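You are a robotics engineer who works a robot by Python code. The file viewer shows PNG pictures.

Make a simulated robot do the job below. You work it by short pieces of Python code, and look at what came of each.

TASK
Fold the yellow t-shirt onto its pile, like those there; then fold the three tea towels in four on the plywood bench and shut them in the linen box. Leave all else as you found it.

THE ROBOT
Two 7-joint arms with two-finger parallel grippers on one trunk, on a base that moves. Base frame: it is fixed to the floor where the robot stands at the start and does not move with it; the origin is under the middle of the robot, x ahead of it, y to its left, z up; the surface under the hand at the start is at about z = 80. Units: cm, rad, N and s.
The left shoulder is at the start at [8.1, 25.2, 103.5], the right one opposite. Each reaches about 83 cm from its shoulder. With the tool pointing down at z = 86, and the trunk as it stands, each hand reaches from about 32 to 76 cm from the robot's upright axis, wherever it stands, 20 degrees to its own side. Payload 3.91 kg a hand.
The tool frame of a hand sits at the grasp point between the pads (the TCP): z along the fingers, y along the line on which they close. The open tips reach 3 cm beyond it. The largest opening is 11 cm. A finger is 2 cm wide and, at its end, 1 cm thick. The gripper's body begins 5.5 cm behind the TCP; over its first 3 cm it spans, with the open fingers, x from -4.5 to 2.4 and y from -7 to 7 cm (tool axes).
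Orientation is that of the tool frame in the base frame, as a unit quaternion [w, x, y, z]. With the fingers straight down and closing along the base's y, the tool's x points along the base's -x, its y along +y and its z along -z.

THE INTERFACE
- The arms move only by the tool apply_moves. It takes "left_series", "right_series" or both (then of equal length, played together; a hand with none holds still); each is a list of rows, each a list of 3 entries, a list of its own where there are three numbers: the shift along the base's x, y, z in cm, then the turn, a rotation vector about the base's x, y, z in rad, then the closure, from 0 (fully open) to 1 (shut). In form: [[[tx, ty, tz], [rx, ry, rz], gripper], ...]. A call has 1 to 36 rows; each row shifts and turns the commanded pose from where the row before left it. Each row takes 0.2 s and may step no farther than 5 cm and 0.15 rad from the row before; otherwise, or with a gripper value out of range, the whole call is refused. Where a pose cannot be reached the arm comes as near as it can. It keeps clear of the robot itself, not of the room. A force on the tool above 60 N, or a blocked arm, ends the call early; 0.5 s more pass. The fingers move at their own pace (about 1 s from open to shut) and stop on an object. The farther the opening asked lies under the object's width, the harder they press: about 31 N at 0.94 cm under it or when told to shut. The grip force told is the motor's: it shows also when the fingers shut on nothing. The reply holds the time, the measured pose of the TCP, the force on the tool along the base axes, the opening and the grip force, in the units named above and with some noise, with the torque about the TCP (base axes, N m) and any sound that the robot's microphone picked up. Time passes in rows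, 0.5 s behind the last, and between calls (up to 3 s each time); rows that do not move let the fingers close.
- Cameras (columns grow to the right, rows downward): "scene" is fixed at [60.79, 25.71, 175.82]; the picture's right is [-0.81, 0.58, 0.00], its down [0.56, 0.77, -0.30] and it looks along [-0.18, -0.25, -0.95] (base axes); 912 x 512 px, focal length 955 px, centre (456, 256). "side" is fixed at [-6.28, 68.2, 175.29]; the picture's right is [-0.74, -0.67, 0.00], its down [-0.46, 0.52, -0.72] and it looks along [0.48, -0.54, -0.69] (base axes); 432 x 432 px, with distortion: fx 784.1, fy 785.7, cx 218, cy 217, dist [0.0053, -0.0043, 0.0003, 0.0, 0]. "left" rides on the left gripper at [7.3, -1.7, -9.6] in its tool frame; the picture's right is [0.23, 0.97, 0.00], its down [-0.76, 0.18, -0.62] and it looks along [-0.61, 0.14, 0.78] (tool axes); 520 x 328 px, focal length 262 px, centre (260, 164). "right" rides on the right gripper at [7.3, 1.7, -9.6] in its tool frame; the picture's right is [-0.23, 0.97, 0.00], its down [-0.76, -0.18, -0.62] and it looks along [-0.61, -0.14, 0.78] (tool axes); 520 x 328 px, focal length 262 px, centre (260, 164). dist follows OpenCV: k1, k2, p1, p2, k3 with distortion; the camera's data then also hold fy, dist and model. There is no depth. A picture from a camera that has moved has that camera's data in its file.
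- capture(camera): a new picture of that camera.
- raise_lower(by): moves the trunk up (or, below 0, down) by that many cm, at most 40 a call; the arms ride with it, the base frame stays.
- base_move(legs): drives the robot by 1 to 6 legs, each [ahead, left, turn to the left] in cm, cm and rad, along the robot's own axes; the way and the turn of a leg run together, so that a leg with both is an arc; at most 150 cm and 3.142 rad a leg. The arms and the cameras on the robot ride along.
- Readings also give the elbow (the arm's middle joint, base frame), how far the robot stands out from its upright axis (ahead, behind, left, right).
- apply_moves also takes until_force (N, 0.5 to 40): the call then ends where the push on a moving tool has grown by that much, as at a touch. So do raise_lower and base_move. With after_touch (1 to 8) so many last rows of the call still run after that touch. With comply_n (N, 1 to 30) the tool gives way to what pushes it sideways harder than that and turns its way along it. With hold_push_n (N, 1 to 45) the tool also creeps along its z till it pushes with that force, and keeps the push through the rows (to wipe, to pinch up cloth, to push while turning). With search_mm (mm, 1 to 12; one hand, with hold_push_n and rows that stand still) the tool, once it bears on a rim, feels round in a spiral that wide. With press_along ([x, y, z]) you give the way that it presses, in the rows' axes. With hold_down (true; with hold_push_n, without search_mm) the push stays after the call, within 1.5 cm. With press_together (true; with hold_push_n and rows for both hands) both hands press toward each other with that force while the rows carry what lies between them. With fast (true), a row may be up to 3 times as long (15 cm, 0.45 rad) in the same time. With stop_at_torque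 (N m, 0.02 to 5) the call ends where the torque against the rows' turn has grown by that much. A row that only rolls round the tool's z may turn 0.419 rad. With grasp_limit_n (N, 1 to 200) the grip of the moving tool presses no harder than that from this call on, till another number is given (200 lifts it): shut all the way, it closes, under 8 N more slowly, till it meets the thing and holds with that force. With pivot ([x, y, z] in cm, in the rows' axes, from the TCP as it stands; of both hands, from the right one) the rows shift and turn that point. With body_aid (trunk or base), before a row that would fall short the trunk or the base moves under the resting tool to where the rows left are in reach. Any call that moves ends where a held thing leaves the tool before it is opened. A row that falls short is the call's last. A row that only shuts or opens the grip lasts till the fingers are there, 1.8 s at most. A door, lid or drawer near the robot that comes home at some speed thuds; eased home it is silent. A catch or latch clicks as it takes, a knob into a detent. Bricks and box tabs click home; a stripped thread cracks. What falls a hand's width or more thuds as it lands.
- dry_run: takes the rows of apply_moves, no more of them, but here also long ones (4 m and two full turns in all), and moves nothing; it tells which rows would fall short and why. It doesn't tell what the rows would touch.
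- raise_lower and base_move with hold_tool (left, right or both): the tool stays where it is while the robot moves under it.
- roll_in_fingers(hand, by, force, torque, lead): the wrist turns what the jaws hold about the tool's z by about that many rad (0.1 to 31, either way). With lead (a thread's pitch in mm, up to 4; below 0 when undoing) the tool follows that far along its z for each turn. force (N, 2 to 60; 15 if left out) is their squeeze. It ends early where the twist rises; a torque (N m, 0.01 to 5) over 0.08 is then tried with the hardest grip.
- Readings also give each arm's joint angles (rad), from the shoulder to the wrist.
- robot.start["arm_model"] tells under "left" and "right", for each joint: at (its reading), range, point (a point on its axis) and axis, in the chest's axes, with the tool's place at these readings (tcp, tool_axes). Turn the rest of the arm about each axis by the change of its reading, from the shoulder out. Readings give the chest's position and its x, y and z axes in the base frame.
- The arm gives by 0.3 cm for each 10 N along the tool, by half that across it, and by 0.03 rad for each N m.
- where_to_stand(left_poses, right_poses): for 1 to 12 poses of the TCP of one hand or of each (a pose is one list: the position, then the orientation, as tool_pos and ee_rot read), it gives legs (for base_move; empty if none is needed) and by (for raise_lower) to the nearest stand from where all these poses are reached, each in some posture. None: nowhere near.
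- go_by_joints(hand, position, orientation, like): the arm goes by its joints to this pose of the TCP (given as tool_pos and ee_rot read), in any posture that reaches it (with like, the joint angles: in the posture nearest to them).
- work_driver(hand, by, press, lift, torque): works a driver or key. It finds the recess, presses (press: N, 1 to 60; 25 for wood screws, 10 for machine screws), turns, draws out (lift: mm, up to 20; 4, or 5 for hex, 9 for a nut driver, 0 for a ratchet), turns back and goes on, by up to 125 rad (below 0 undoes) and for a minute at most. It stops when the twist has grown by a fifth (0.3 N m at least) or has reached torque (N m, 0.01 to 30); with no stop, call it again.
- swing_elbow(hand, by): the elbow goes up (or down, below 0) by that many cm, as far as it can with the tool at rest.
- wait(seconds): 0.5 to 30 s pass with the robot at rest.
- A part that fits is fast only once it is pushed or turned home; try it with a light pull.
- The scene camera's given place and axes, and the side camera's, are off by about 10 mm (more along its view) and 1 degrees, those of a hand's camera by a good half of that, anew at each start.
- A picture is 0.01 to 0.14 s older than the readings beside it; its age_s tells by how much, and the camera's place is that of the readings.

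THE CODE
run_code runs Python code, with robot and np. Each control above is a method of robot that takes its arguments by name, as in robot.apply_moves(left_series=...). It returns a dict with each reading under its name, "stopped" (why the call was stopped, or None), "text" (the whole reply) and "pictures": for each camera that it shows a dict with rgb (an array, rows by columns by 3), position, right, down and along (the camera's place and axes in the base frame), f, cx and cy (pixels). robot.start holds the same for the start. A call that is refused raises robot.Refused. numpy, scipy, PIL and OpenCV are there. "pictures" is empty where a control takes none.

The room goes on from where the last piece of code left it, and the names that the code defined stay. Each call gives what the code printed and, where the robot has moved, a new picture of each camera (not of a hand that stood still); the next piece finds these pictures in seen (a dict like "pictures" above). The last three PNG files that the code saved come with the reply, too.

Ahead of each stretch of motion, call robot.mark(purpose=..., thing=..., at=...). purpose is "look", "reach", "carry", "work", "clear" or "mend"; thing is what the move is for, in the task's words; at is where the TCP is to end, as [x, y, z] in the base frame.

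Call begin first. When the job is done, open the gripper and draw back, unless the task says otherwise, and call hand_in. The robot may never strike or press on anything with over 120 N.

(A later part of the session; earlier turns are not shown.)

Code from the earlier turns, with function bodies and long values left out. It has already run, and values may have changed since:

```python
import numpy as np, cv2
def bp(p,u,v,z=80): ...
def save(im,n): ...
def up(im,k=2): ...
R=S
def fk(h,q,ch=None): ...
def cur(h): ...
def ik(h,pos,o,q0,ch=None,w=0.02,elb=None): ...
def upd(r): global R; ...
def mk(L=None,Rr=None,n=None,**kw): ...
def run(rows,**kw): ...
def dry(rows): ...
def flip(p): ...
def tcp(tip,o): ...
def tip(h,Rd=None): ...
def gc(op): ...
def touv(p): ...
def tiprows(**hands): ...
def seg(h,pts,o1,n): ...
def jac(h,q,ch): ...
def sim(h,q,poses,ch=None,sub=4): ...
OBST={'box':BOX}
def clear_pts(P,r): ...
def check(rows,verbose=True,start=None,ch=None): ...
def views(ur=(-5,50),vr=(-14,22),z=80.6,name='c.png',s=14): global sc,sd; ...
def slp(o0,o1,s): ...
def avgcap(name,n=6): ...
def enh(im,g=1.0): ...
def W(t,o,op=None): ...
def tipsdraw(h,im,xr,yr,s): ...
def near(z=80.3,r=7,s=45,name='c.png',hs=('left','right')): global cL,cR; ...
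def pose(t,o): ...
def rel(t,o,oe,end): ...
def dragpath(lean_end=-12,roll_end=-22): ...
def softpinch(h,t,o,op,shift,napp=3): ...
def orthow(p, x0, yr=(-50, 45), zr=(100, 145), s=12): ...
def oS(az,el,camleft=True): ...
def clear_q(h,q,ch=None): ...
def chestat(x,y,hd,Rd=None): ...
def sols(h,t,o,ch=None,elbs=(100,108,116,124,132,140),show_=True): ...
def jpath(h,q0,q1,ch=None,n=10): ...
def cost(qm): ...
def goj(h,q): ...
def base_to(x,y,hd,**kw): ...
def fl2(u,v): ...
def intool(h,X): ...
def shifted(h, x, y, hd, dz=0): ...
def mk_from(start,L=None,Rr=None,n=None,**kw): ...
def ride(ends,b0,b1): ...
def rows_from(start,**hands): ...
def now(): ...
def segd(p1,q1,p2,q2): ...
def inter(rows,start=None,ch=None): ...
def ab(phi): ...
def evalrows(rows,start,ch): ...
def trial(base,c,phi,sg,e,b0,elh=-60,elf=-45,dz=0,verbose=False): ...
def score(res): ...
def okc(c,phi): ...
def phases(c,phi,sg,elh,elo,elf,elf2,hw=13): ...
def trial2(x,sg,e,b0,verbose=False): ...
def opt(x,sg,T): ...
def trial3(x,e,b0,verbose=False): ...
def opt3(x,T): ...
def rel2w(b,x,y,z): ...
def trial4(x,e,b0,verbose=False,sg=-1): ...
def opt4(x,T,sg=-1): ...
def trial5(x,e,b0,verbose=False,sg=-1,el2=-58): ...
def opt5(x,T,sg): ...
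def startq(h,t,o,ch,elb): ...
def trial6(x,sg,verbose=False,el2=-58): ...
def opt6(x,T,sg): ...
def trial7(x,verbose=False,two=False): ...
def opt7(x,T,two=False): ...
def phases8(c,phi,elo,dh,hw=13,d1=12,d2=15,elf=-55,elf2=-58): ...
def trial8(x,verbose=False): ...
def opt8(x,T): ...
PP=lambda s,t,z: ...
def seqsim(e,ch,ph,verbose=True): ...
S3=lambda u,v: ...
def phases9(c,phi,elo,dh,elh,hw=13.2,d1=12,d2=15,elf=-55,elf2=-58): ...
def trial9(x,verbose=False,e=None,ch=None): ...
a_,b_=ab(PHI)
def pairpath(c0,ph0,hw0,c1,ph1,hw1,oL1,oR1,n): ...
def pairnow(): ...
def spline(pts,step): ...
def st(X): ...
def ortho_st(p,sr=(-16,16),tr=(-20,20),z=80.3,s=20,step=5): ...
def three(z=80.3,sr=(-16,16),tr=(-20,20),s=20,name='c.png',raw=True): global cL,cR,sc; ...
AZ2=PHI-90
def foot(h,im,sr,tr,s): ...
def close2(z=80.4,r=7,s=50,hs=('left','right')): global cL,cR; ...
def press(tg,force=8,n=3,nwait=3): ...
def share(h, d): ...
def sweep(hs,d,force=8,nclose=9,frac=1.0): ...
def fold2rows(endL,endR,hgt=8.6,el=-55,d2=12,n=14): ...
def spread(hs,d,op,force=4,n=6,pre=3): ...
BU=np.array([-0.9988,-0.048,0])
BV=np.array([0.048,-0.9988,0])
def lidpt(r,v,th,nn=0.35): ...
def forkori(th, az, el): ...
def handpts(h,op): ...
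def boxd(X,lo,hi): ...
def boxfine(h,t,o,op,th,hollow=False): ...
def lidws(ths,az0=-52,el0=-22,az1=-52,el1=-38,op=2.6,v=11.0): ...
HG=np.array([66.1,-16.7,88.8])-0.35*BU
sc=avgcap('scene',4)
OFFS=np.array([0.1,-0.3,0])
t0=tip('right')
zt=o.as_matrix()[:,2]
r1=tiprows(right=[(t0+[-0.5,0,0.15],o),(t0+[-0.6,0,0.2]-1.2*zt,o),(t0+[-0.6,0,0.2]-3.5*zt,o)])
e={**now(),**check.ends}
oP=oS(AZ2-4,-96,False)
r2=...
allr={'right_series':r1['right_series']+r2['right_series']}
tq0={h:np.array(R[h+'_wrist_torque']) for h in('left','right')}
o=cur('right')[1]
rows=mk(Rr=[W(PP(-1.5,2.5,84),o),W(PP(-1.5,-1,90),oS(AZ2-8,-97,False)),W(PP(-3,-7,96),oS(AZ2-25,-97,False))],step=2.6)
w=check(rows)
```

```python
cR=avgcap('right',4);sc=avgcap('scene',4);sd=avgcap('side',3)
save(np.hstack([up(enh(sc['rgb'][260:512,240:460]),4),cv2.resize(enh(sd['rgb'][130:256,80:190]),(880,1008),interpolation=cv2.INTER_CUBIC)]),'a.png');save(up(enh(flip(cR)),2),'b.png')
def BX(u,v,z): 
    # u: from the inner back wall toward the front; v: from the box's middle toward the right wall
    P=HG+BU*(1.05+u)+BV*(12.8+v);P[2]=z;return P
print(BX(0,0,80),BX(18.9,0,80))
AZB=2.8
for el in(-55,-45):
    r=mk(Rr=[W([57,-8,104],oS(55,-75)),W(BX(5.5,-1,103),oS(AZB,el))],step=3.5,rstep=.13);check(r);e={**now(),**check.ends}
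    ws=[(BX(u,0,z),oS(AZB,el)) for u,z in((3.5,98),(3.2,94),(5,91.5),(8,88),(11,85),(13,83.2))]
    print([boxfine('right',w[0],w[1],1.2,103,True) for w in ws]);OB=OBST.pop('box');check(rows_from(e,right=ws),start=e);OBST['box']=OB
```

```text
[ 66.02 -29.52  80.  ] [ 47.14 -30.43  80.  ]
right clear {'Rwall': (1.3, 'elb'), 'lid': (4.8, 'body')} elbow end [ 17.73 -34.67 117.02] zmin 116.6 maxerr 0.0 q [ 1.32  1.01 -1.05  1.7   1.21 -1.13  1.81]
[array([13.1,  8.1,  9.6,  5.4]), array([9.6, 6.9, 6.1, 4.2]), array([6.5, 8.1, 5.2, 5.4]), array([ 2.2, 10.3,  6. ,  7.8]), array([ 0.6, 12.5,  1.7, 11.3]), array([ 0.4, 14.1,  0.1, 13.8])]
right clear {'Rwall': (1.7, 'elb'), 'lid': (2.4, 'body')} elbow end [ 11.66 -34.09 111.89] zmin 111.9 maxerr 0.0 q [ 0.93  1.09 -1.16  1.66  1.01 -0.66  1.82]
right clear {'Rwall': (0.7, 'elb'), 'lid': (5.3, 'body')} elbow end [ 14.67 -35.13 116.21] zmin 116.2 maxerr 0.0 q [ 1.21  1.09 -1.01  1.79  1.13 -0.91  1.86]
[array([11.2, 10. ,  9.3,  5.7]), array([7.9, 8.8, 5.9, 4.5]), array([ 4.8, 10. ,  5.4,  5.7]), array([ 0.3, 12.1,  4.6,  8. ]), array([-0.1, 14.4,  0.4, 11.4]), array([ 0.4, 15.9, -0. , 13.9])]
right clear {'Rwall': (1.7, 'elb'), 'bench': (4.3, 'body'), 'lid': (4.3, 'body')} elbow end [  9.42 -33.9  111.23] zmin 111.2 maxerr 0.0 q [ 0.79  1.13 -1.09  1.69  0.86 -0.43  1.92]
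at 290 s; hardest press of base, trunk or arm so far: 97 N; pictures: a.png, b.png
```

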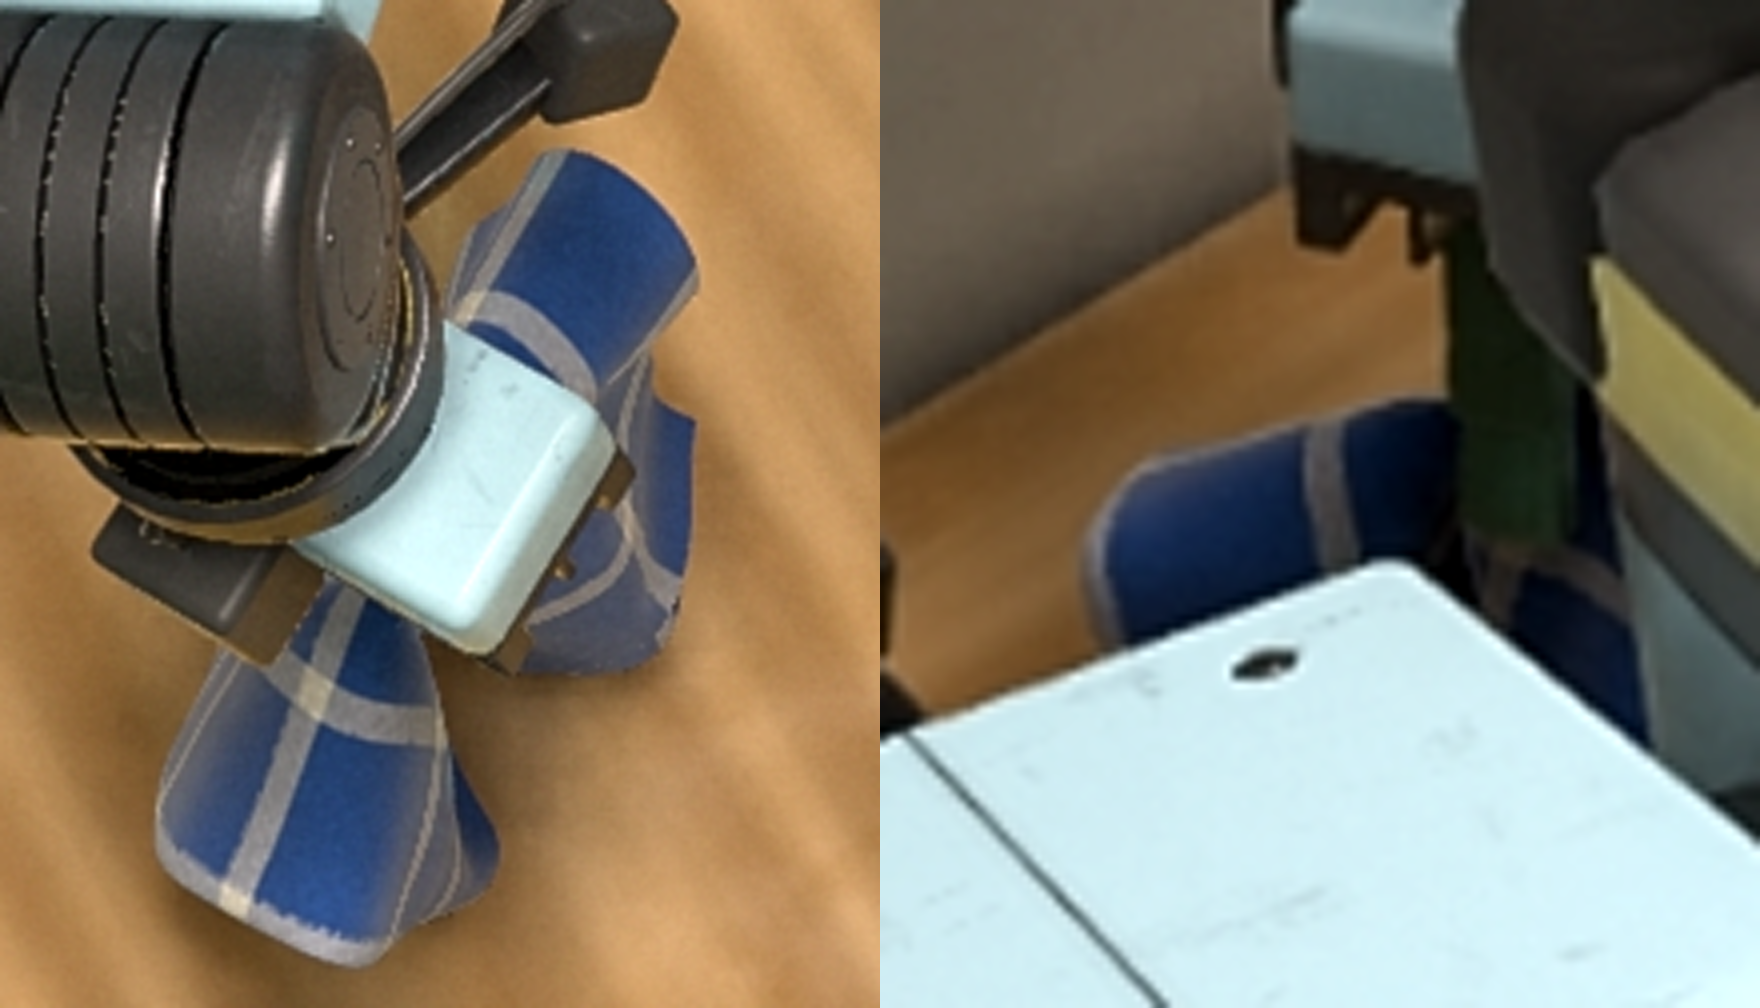

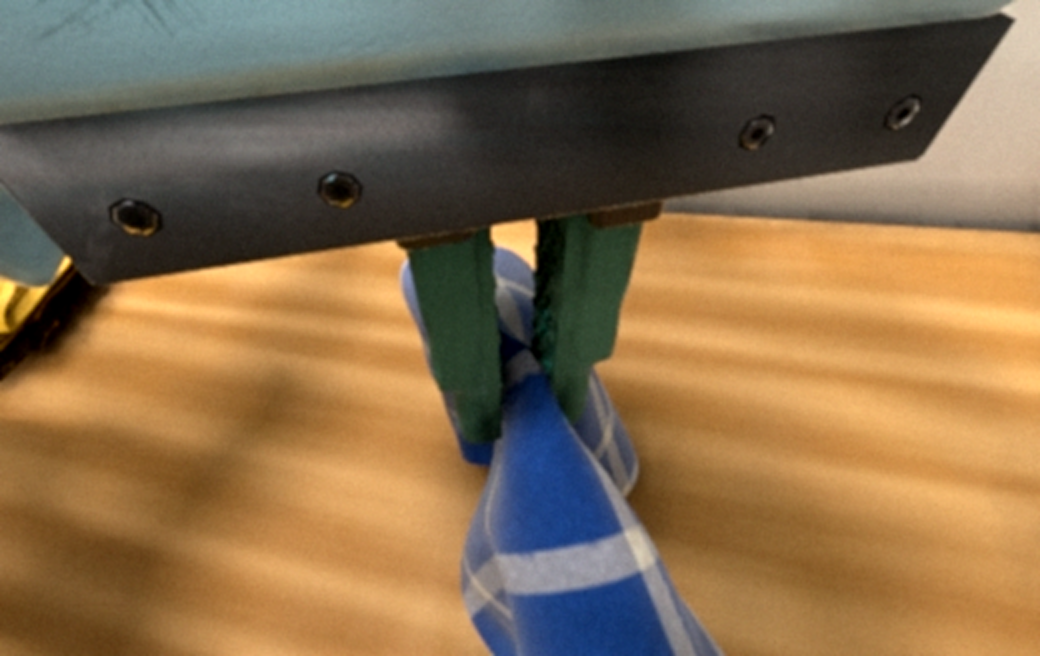

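```python
print(bp(sc,458,116,0),bp(sc,645,0,0),bp(sc,0,84,80))
def swung(h,dz,st_=None,ch=None):
    p,r,q=(st_ or now()[h]);z0=fk(h,q,ch)[2][3][2]
    q=np.array(q,float)
    for k in np.linspace(0,1,6)[1:]:
        q,ep,er,pts=ik(h,p,r,q,ch,w=0.002,elb=z0+dz*k)
    return (p,r,q)
for dz in(0,-7,7):
    e=now();e['right']=swung('right',dz);print(dz,fk('right',e['right'][2])[2][3])
    r=mk_from(e,Rr=[W([58,-8,104],oS(55,-78)),W(BX(5.5,-1,103),oS(AZB,-60))],step=3.5,rstep=.13);check(r,start=e);e={**e,**check.ends}
    ws=[(BX(u,0,z),oS(AZB,el)) for u,z,el in((3.5,98,-55),(2.5,94,-52),(5,92,-54),(8,89.5,-58),(11,86.5,-63),(12.6,84,-66))]
    OB=OBST.pop('box');check(rows_from(e,right=ws),start=e);OBST['box']=OB
print([boxfine('right',w[0],w[1],1.2,103,True) for w in ws],boxfine('right',ws[-1][0],ws[-1][1],3.6,103,True))
```

```text
[  9.96 -45.57  -0.  ] [-38.06 -44.27   0.  ] [ 72.4  -46.78  80.  ]
0 [ 39.37 -15.46 116.41]
right clear {'Rwall': (1.7, 'elb'), 'lid': (3.7, 'body')} elbow end [ 19.37 -34.3  117.53] zmin 116.7 maxerr 0.0 q [ 1.38  0.97 -1.08  1.64  1.25 -1.23  1.79]
right clear {'Rwall': (1.9, 'elb'), 'lid': (2.3, 'body')} elbow end [ 14.92 -33.83 112.3 ] zmin 112.3 maxerr 0.0 q [ 1.06  1.02 -1.19  1.6   1.13 -0.92  1.76]
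-7 [ 37.87 -12.04 109.41]
right clear {'lid': (3.7, 'body')} elbow end [ 22.54 -28.51 107.04] zmin 107.0 maxerr 0.0 q [ 0.98  0.65 -0.37  1.64  0.89 -1.62  1.58]
right clear {'lid': (2.3, 'body')} elbow end [ 13.96 -26.99 101.39] zmin 101.4 maxerr 0.0 q [ 0.59  0.71 -0.37  1.6   0.83 -1.31  1.47]
7 [ 40.32 -15.65 123.41]
right clear {'Rwall': (1.0, 'elb'), 'lid': (3.7, 'body')} elbow end [ 19.4  -35.   125.88] zmin 124.1 maxerr 0.0 q [ 1.88  1.01 -1.79  1.64  1.47 -0.94  1.86]
right clear {'Rwall': (0.8, 'elb'), 'lid': (2.3, 'body')} elbow end [ 18.18 -35.04 119.59] zmin 119.6 maxerr 0.0 q [ 1.58  1.03 -1.93  1.6   1.29 -0.65  1.9 ]
[array([13.1,  8.1,  9.6,  5.4]), array([9.5, 6.8, 5.6, 3.6]), array([6.8, 8.4, 5.6, 5.6]), array([ 4.2, 10. ,  6.8,  7.9]), array([ 2.6, 11.3,  3.6, 10.9]), array([ 1.5, 11.7,  1.6, 13. ])] [ 1.5 11.7  0.6 11.8]
at 290 s; hardest press of base, trunk or arm so far: 97 N; pictures: none, as the robot has not moved
```

```python
rows=mk(Rr=[W([58,-8,103.5],oS(62,-80)),W(BX(7,-3,103),oS(12,-62)),W(BX(5.5,0,100),oS(AZB,-56)),W(BX(4.6,0,96.5),oS(AZB,-54))],step=3.2,rstep=.13)
OB=OBST.pop('box');w=check(rows);OBST['box']=OB
if w>1.0 and dry(rows):
    run(rows);print(R['right_opening'],R['stopped'],R['right_joint angles'],R['right_elbow'],R['right_force'])
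```

```text
right clear {'Rwall': (1.3, 'elb'), 'lid': (3.3, 'body')} elbow end [ 17.87 -34.04 114.84] zmin 114.8 maxerr 0.0 q [ 1.23  0.98 -1.11  1.61  1.16 -0.96  1.77]
20 rows: every row is in reach
0.4 None [1.216, 0.977, -1.098, 1.607, 1.154, -0.965, 1.773] [17.8, -33.92, 114.71] [-0.3, 0.5, -1.0]
at 295 s; hardest press of base, trunk or arm so far: 97 N; pictures: scene, right, side
```

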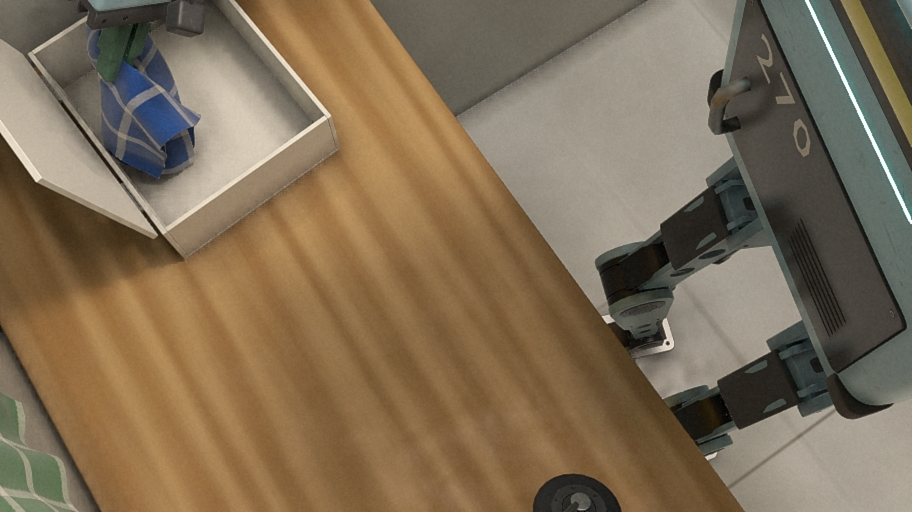

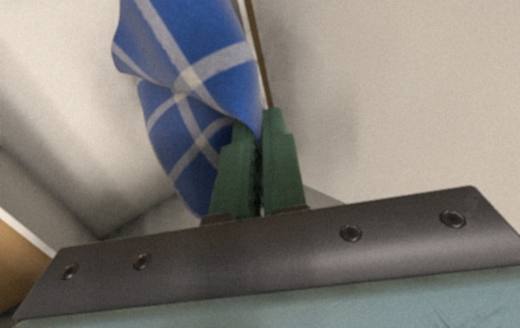

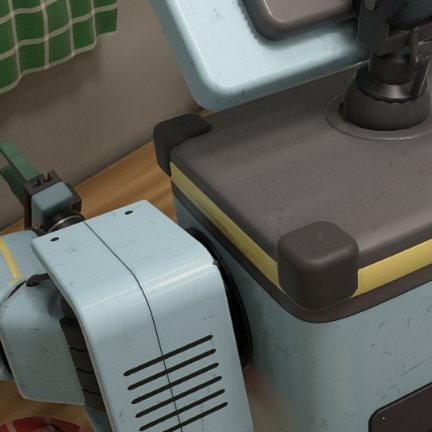

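```python
cR=avgcap('right',6);sc=avgcap('scene',8)
save(up(enh(sc['rgb'][0:240,20:280]),5),'a.png');save(up(enh(cR['rgb']),3),'b.png')
```

```text
at 296 s; hardest press of base, trunk or arm so far: 97 N; pictures: a.png, b.png
```

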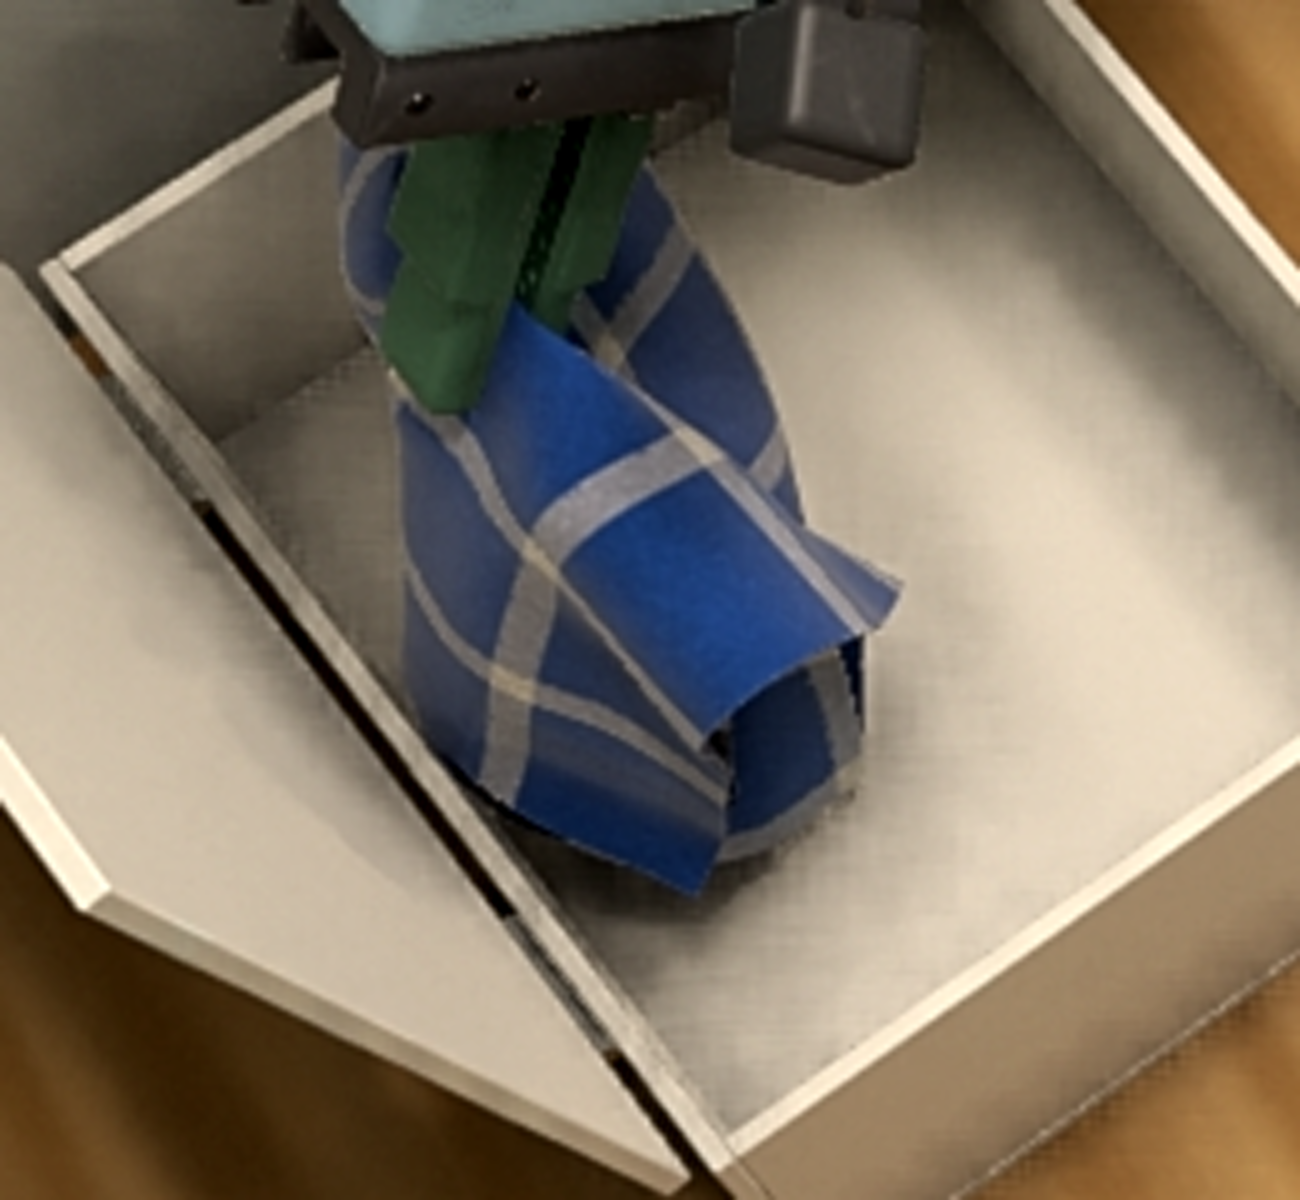

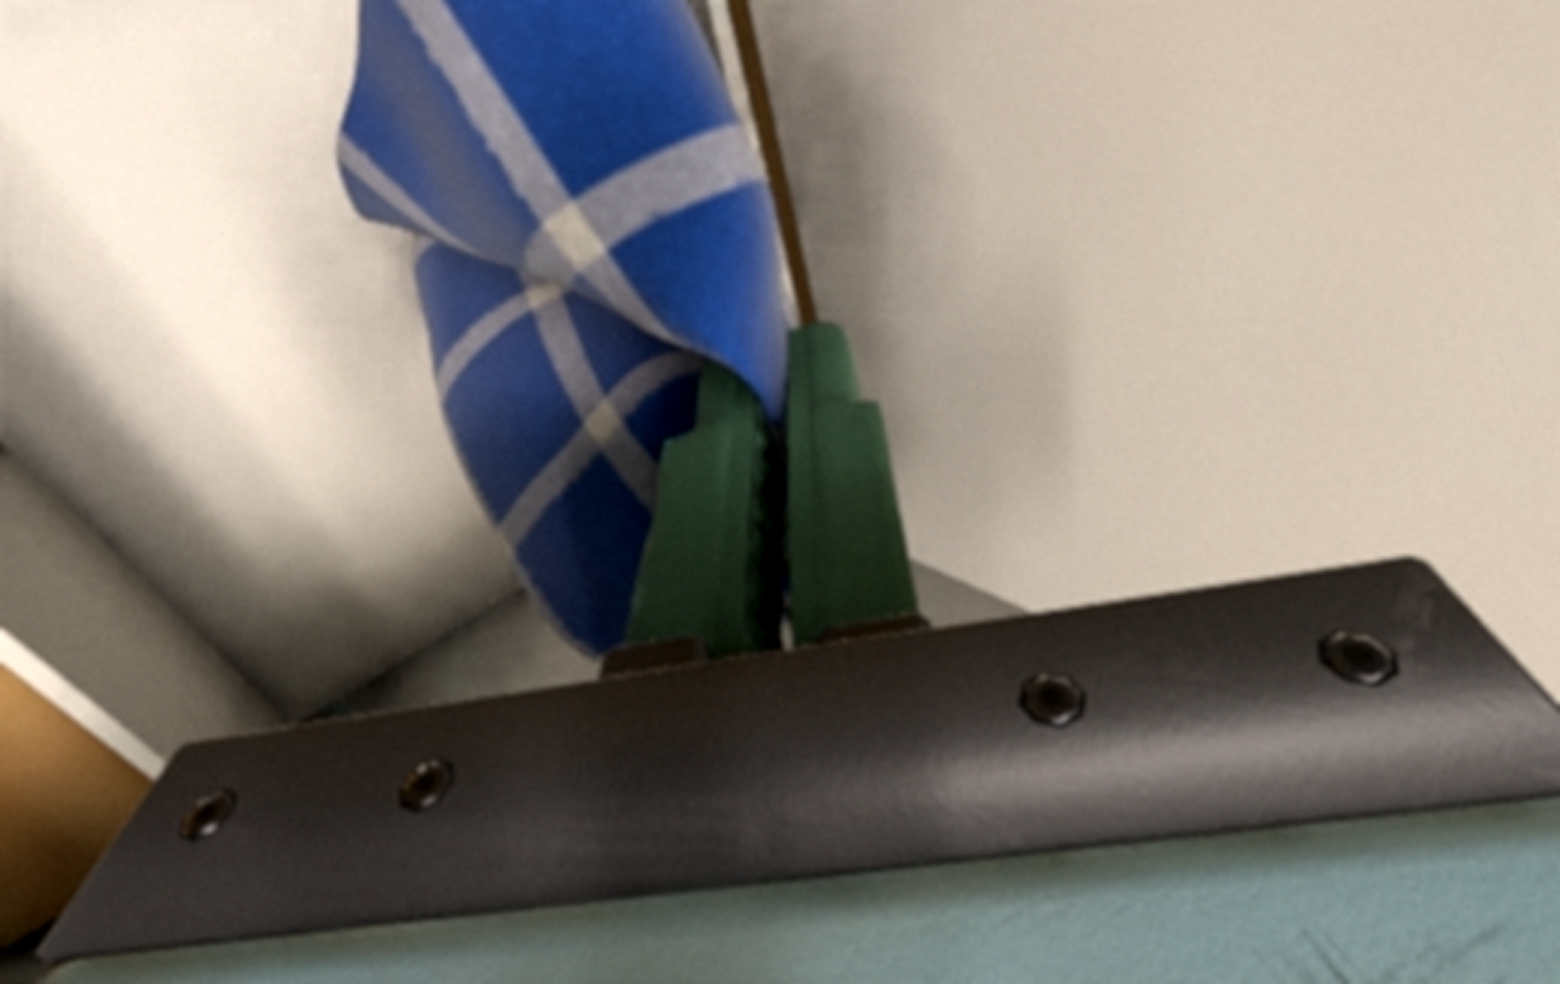

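```python
K=[(6,0,100,-62),(13,-1.5,103.5,-80),(21,-2,102.5,-93),(24,-1.5,98,-98),(20,-0.5,95,-100),(14,0,91.5,-97),(9.5,0,87.5,-90),(6.3,0,84.6,-84)]
for k in K: print(k,boxfine('right',BX(*k[:3]),oS(AZB,k[3]),1.0,103,True))
print(boxfine('right',BX(*K[-1][:3]),oS(AZB,K[-1][3]),4,103,True))
rows=mk(Rr=[W(BX(*k[:3]),oS(AZB,k[3])) for k in K],step=2.6,rstep=.1)
OB=OBST.pop('box');OL=OBST.pop('lid');w=check(rows);OBST['box']=OB;OBST['lid']=OL;dry(rows)
```

```text
(6, 0, 100, -62) [15.7  9.7 12.7  8.3]
(13, -1.5, 103.5, -80) [21.9 13.9 15.1 15.6]
(21, -2, 102.5, -93) [22.1 19.1 13.6 23. ]
(24, -1.5, 98, -98) [16.9 20.2  9.5 24.7]
(20, -0.5, 95, -100) [14.4 15.4  6.  19.8]
(14, 0, 91.5, -97) [11.8  9.2  4.5 13.6]
(9.5, 0, 87.5, -90) [7.6 5.1 7.5 8.7]
(6.3, 0, 84.6, -84) [5.  2.4 4.6 5.8]
[5.  2.4 3.1 4.3]
right clear {'Rwall': (0.2, 'elb')} elbow end [ 27.17 -28.61 112.38] zmin 112.4 maxerr 0.0 q [ 1.29  0.65 -1.25  1.08  1.23 -1.31  1.57]
21 rows: every row is in reach
at 296 s; hardest press of base, trunk or arm so far: 97 N; pictures: scene, side
```

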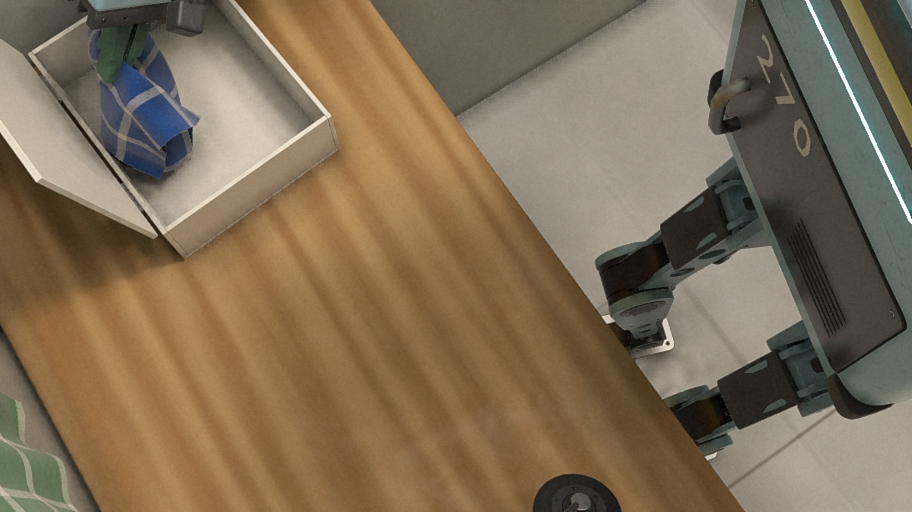

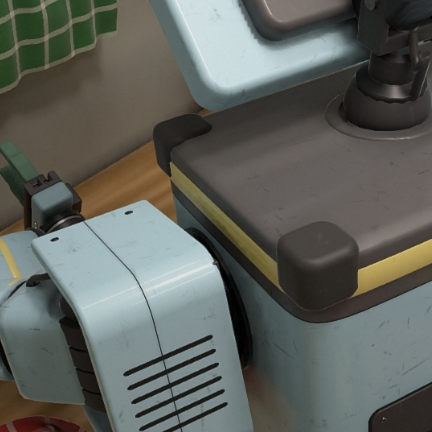

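```python
robot.mark(purpose='mend',thing='blue tea towel',at=list(map(float,BX(24,-1.5,101))))
upd(robot.swing_elbow(hand='right',by=-5.));print(R['right_elbow'],R['right_joint angles'])
def checkbox(rows,**kw):
    OB=OBST.pop('box');OL=OBST.pop('lid')
    try: w=check(rows,**kw)
    finally: OBST['box']=OB;OBST['lid']=OL
    return w
allr=mk(Rr=[W(BX(*k[:3]),oS(AZB,k[3])) for k in K],step=2.6,rstep=.1);w=checkbox(allr)
rows=mk(Rr=[W(BX(*k[:3]),oS(AZB,k[3])) for k in K[:4]],step=2.6,rstep=.1)
if w>1.5 and dry(allr):
    run(rows);print(R['right_opening'],R['stopped'],R['right_elbow'])
```

```text
[17.89, -31.9, 109.8] [0.983, 0.869, -0.723, 1.609, 1.04, -1.133, 1.67]
right clear {'Rwall': (1.3, 'elb')} elbow end [ 26.82 -27.14 109.17] zmin 109.2 maxerr 0.0 q [ 1.15  0.6  -0.95  1.08  1.03 -1.43  1.51]
at 297 s; hardest press of base, trunk or arm so far: 97 N; pictures: scene, side
```

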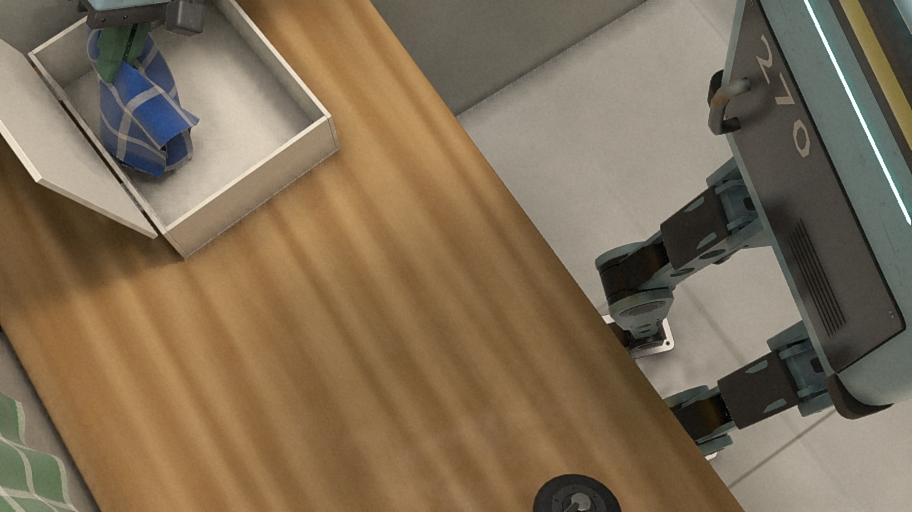

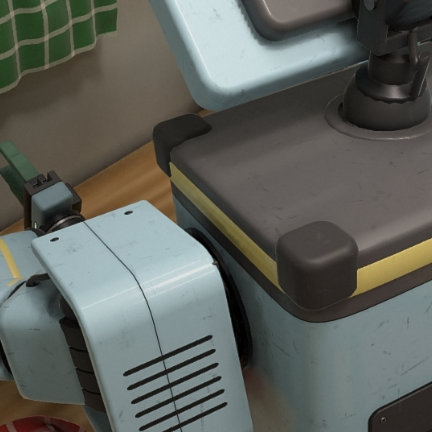

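```python
K=[(6,0,100,-62),(13,-2.5,103,-80),(21,-3.5,102,-93),(24,-2.5,97.5,-98),(20,-1,94.5,-100),(14,0,91.5,-97),(9.5,0,87.5,-90),(6.3,0,84.6,-84)]
rows=mk(Rr=[W(BX(*k[:3]),oS(AZB,k[3])) for k in K[:4]],step=2.6,rstep=.1)
if checkbox(rows)>1.0 and dry(rows):
    run(rows);print(R['right_opening'],R['stopped'],R['right_elbow'],R['hardest press of base, trunk or arm so far'])
```

```text
right clear {'Rwall': (1.5, 'elb')} elbow end [ 15.24 -34.37 114.1 ] zmin 110.9 maxerr 0.0 q [ 1.1   1.03 -0.85  1.83  1.32 -1.9   1.84]
11 rows: every row is in reach
0.4 None [15.11, -35.22, 117.0] 97 N
at 300 s; hardest press of base, trunk or arm so far: 97 N; pictures: scene, right, side
```

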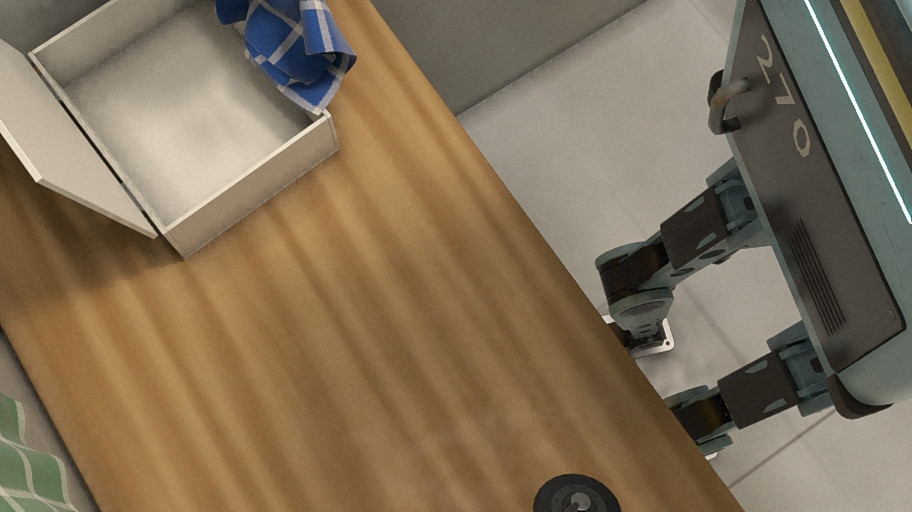

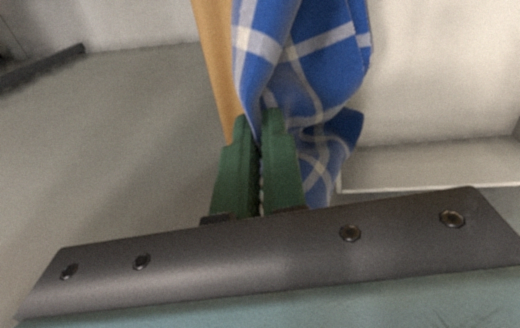

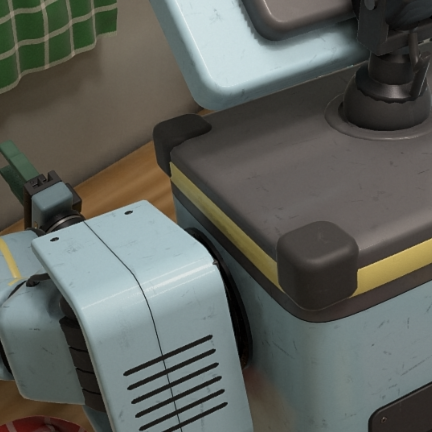

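```python
cR=avgcap('right',6);sc=avgcap('scene',8)
save(up(enh(sc['rgb'][0:150,190:380]),7),'a.png');save(up(enh(cR['rgb'][0:230,150:450]),4),'b.png');print(tip('right'),R['right_joint angles'])
```

```text
[ 41.9  -28.18  97.52] [1.255, 1.084, -1.066, 1.826, 1.401, -1.805, 1.852]
at 300 s; hardest press of base, trunk or arm so far: 97 N; pictures: a.png, b.png
```

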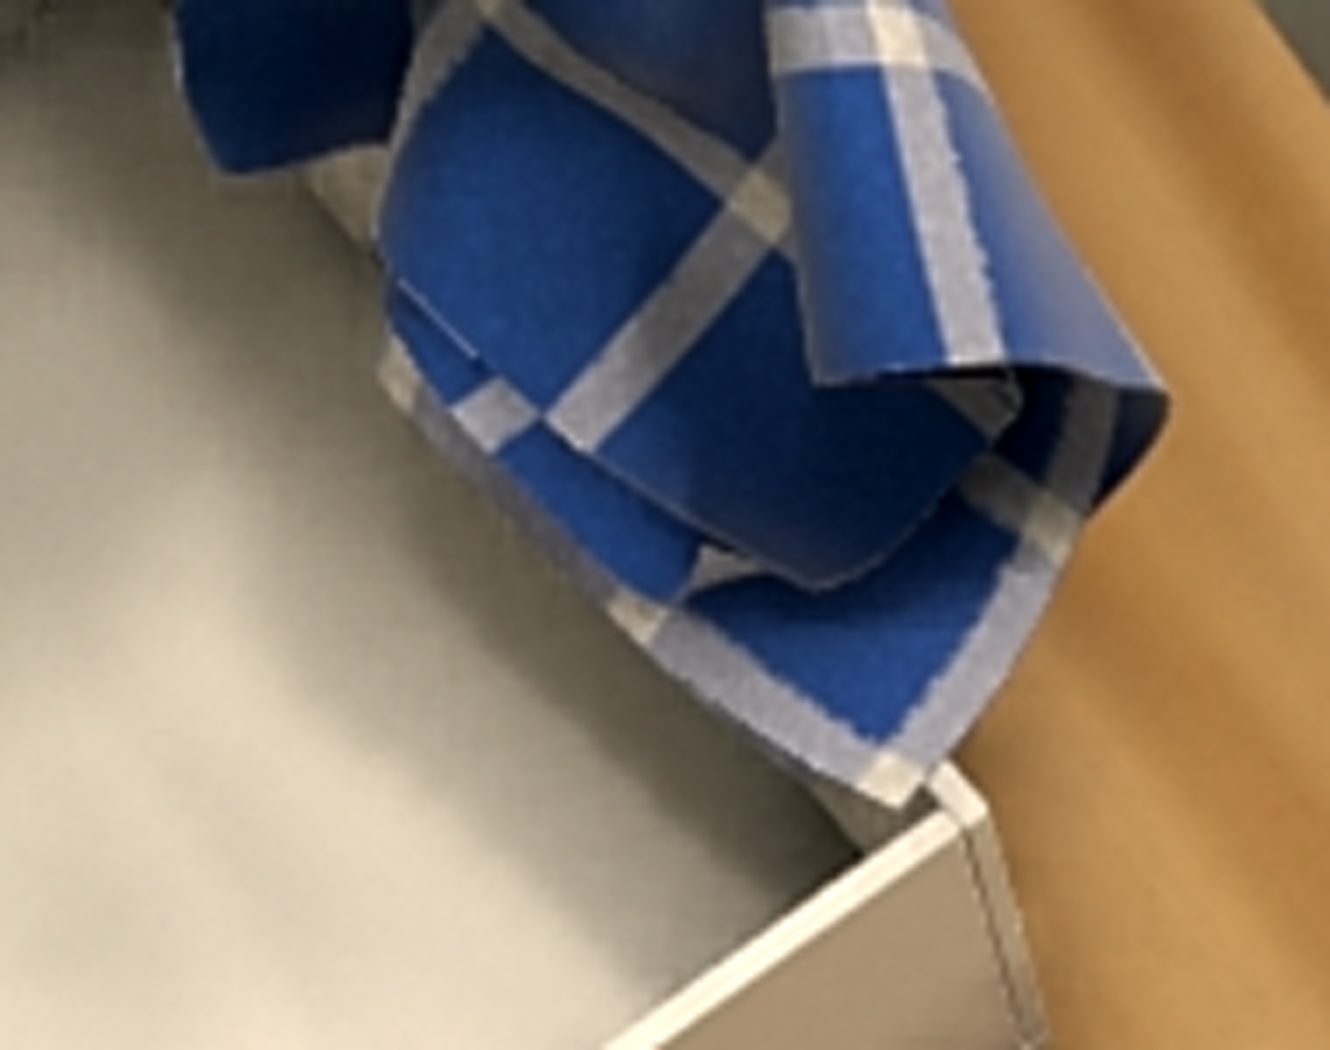

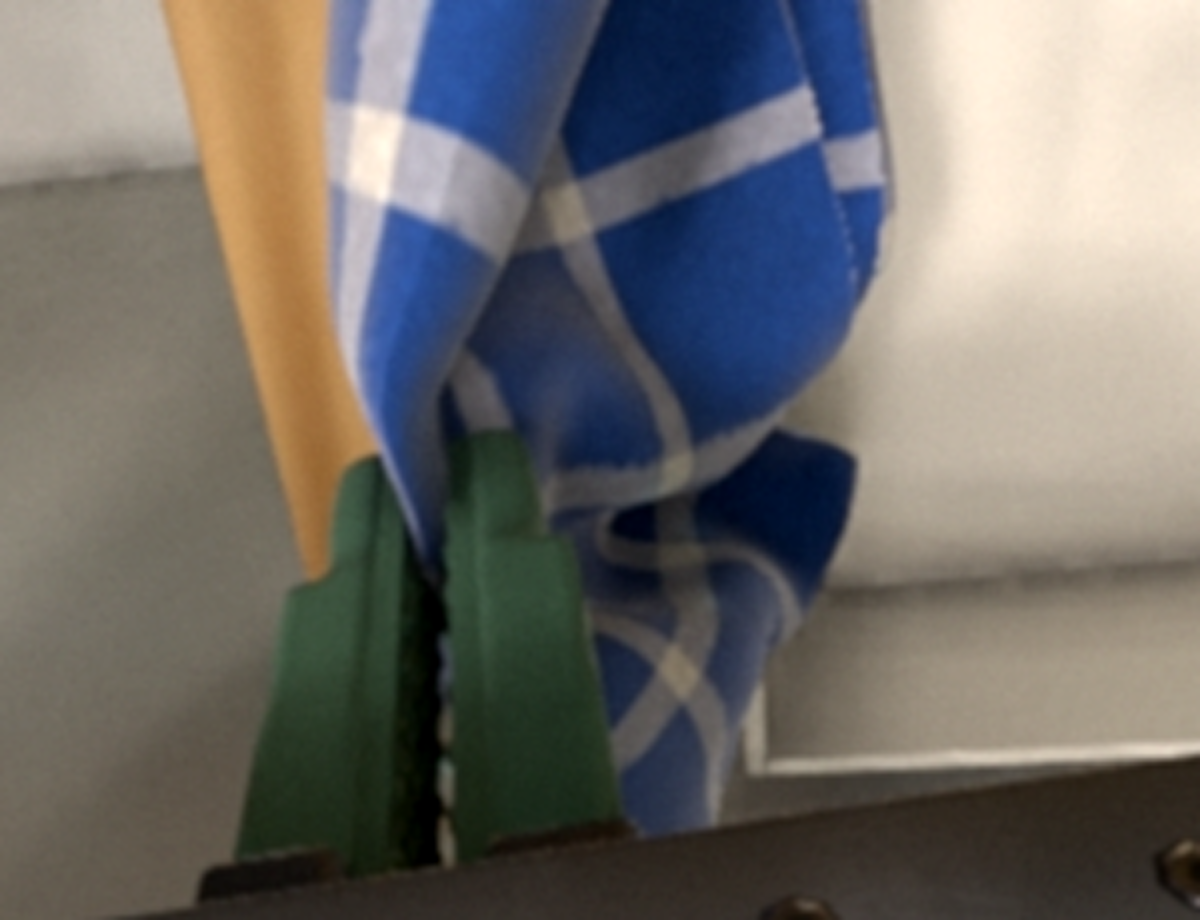

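```python
K2=[(25,-4,101,-98),(26.5,-4.5,103.5,-98),(27,-4,100.5,-98),(26,-3,97,-99)]
rows=mk(Rr=[W(BX(*k[:3]),oS(AZB,k[3])) for k in K2],step=2.2,rstep=.1)
if checkbox(rows)>0.5 and dry(rows):
    run(rows);print(R['right_opening'],R['stopped'],R['right_elbow'],R['right_joint angles'])
```

```text
right clear {'Rwall': (-0.1, 'elb')} elbow end [ 13.55 -35.47 117.13] zmin 117.1 maxerr 0.0 q [ 1.23  1.13 -1.07  1.89  1.41 -1.79  1.88]
at 300 s; hardest press of base, trunk or arm so far: 97 N; pictures: none, as the robot has not moved
```

```python
save(up(enh(cR['rgb']),3),'a.png')
for uv in((155,46),(198,41)): print(bp(cR,*uv,0))
for uv in((192,0),(210,75),(228,140)): print(bp(cR,*uv,80.4))
```

```text
[-20.8  -42.87   0.  ]
[ -1.27 -43.58   0.  ]
[ 33.09 -23.15  80.4 ]
[ 32.65 -30.81  80.4 ]
[ 32.47 -40.15  80.4 ]
at 300 s; hardest press of base, trunk or arm so far: 97 N; pictures: a.png
```

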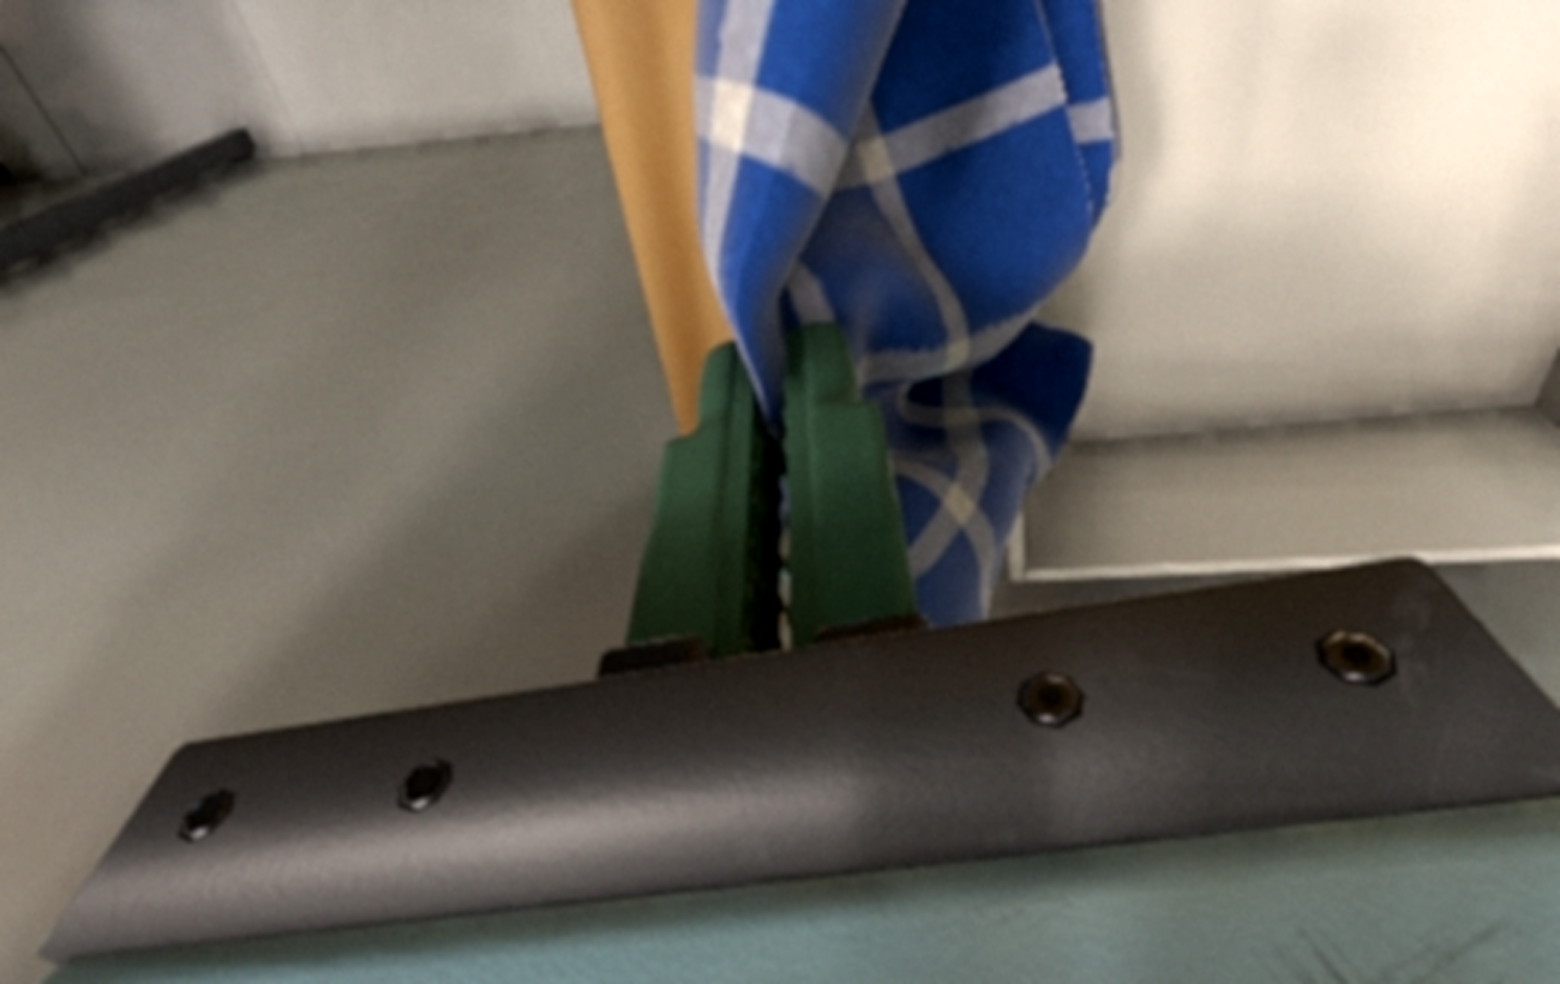

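```python
b=np.array(R['robot x, y, heading']);base_to(b[0]-4.6,b[1]+1.8,b[2]);print(R['robot x, y, heading'],tip('right'),R['right_opening'])
cR=avgcap('right',4);save(up(enh(cR['rgb']),2),'a.png')
```

```text
[11.37, 22.86, -0.35] [ 37.43 -26.46  97.47] 0.4
at 302 s; hardest press of base, trunk or arm so far: 97 N; pictures: scene, right, left, side, a.png
```

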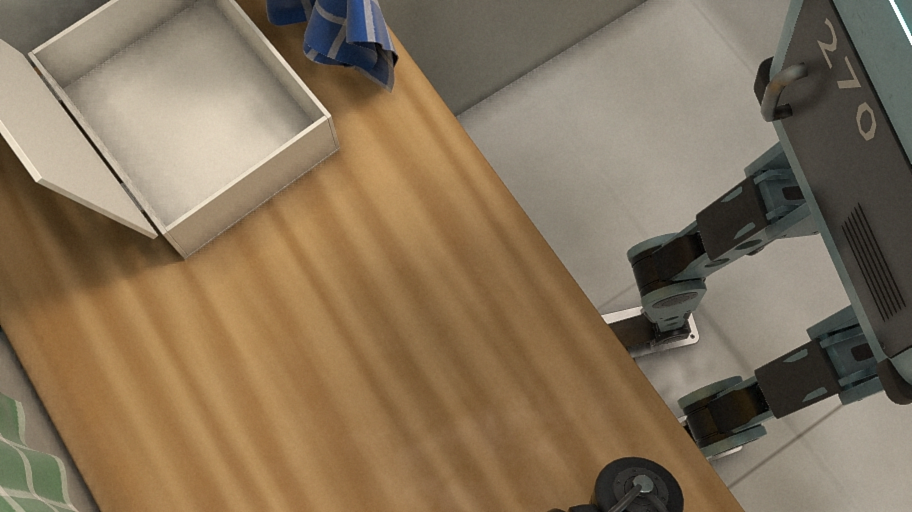

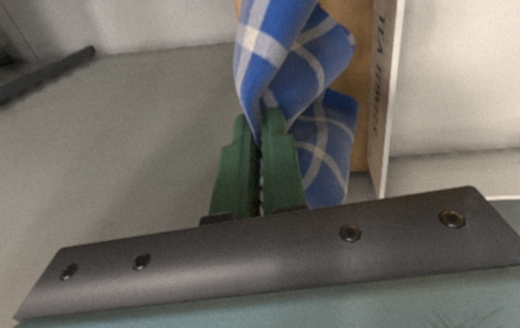

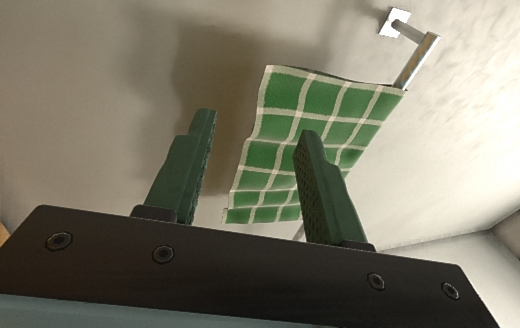

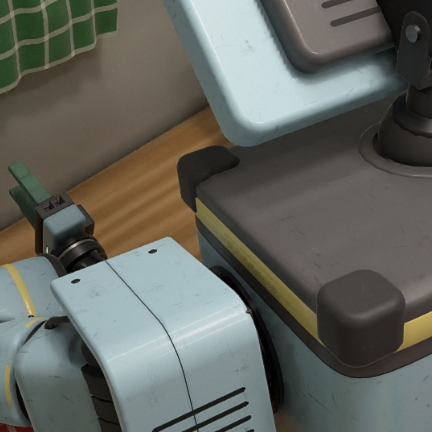

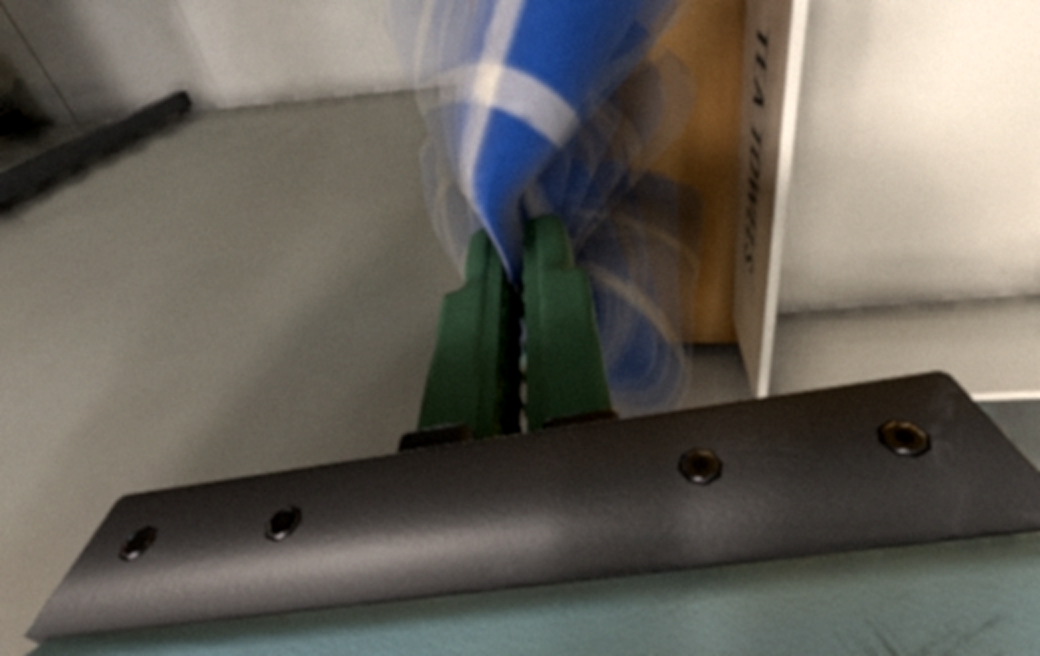

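```python
K3=[(24,-1.8,95.5,-98),(19,-0.3,93.3,-98),(13.5,0,91,-93),(8.5,0,88,-84),(5.2,0,85.6,-76)]
print([boxfine('right',BX(*k[:3]),oS(AZB,k[3]),0.6,103,True) for k in K3],boxfine('right',BX(3.8,0,84.2),oS(AZB,-72),3,103,True))
rows=mk(Rr=[W(BX(*k[:3]),oS(AZB,k[3])) for k in K3],step=1.9,rstep=.1)
if checkbox(rows)>0.8 and dry(rows):
    robot.mark(purpose='carry',thing='blue tea towel',at=list(map(float,BX(5,0,87.5))))
    run(rows);print(R['right_opening'],R['stopped'],R['right_elbow'],R['right_joint angles'])
    cR=avgcap('right',6);sc=avgcap('scene',6)
    save(up(enh(sc['rgb'][0:260,20:350]),4),'a.png');save(up(enh(cR['rgb']),2),'b.png')
```

```text
[array([14.4, 19.7,  7.2, 24.3]), array([13. , 14.3,  4.5, 19. ]), array([11. ,  9.2,  4.7, 13.3]), array([7.4, 5.3, 7.1, 8.2]), array([5.9, 3. , 3.9, 5.3])] [5.3 2.1 1.4 3.2]
right clear {'Rwall': (2.5, 'elb')} elbow end [ 25.56 -24.31 111.7 ] zmin 111.7 maxerr 0.0 q [ 1.29  0.53 -1.09  0.85  1.15 -1.22  1.41]
16 rows: every row is in reach
0.4 None [25.48, -24.08, 111.7] [1.283, 0.524, -1.077, 0.843, 1.145, -1.22, 1.408]
at 309 s; hardest press of base, trunk or arm so far: 97 N; pictures: scene, right, side, a.png, b.png
```

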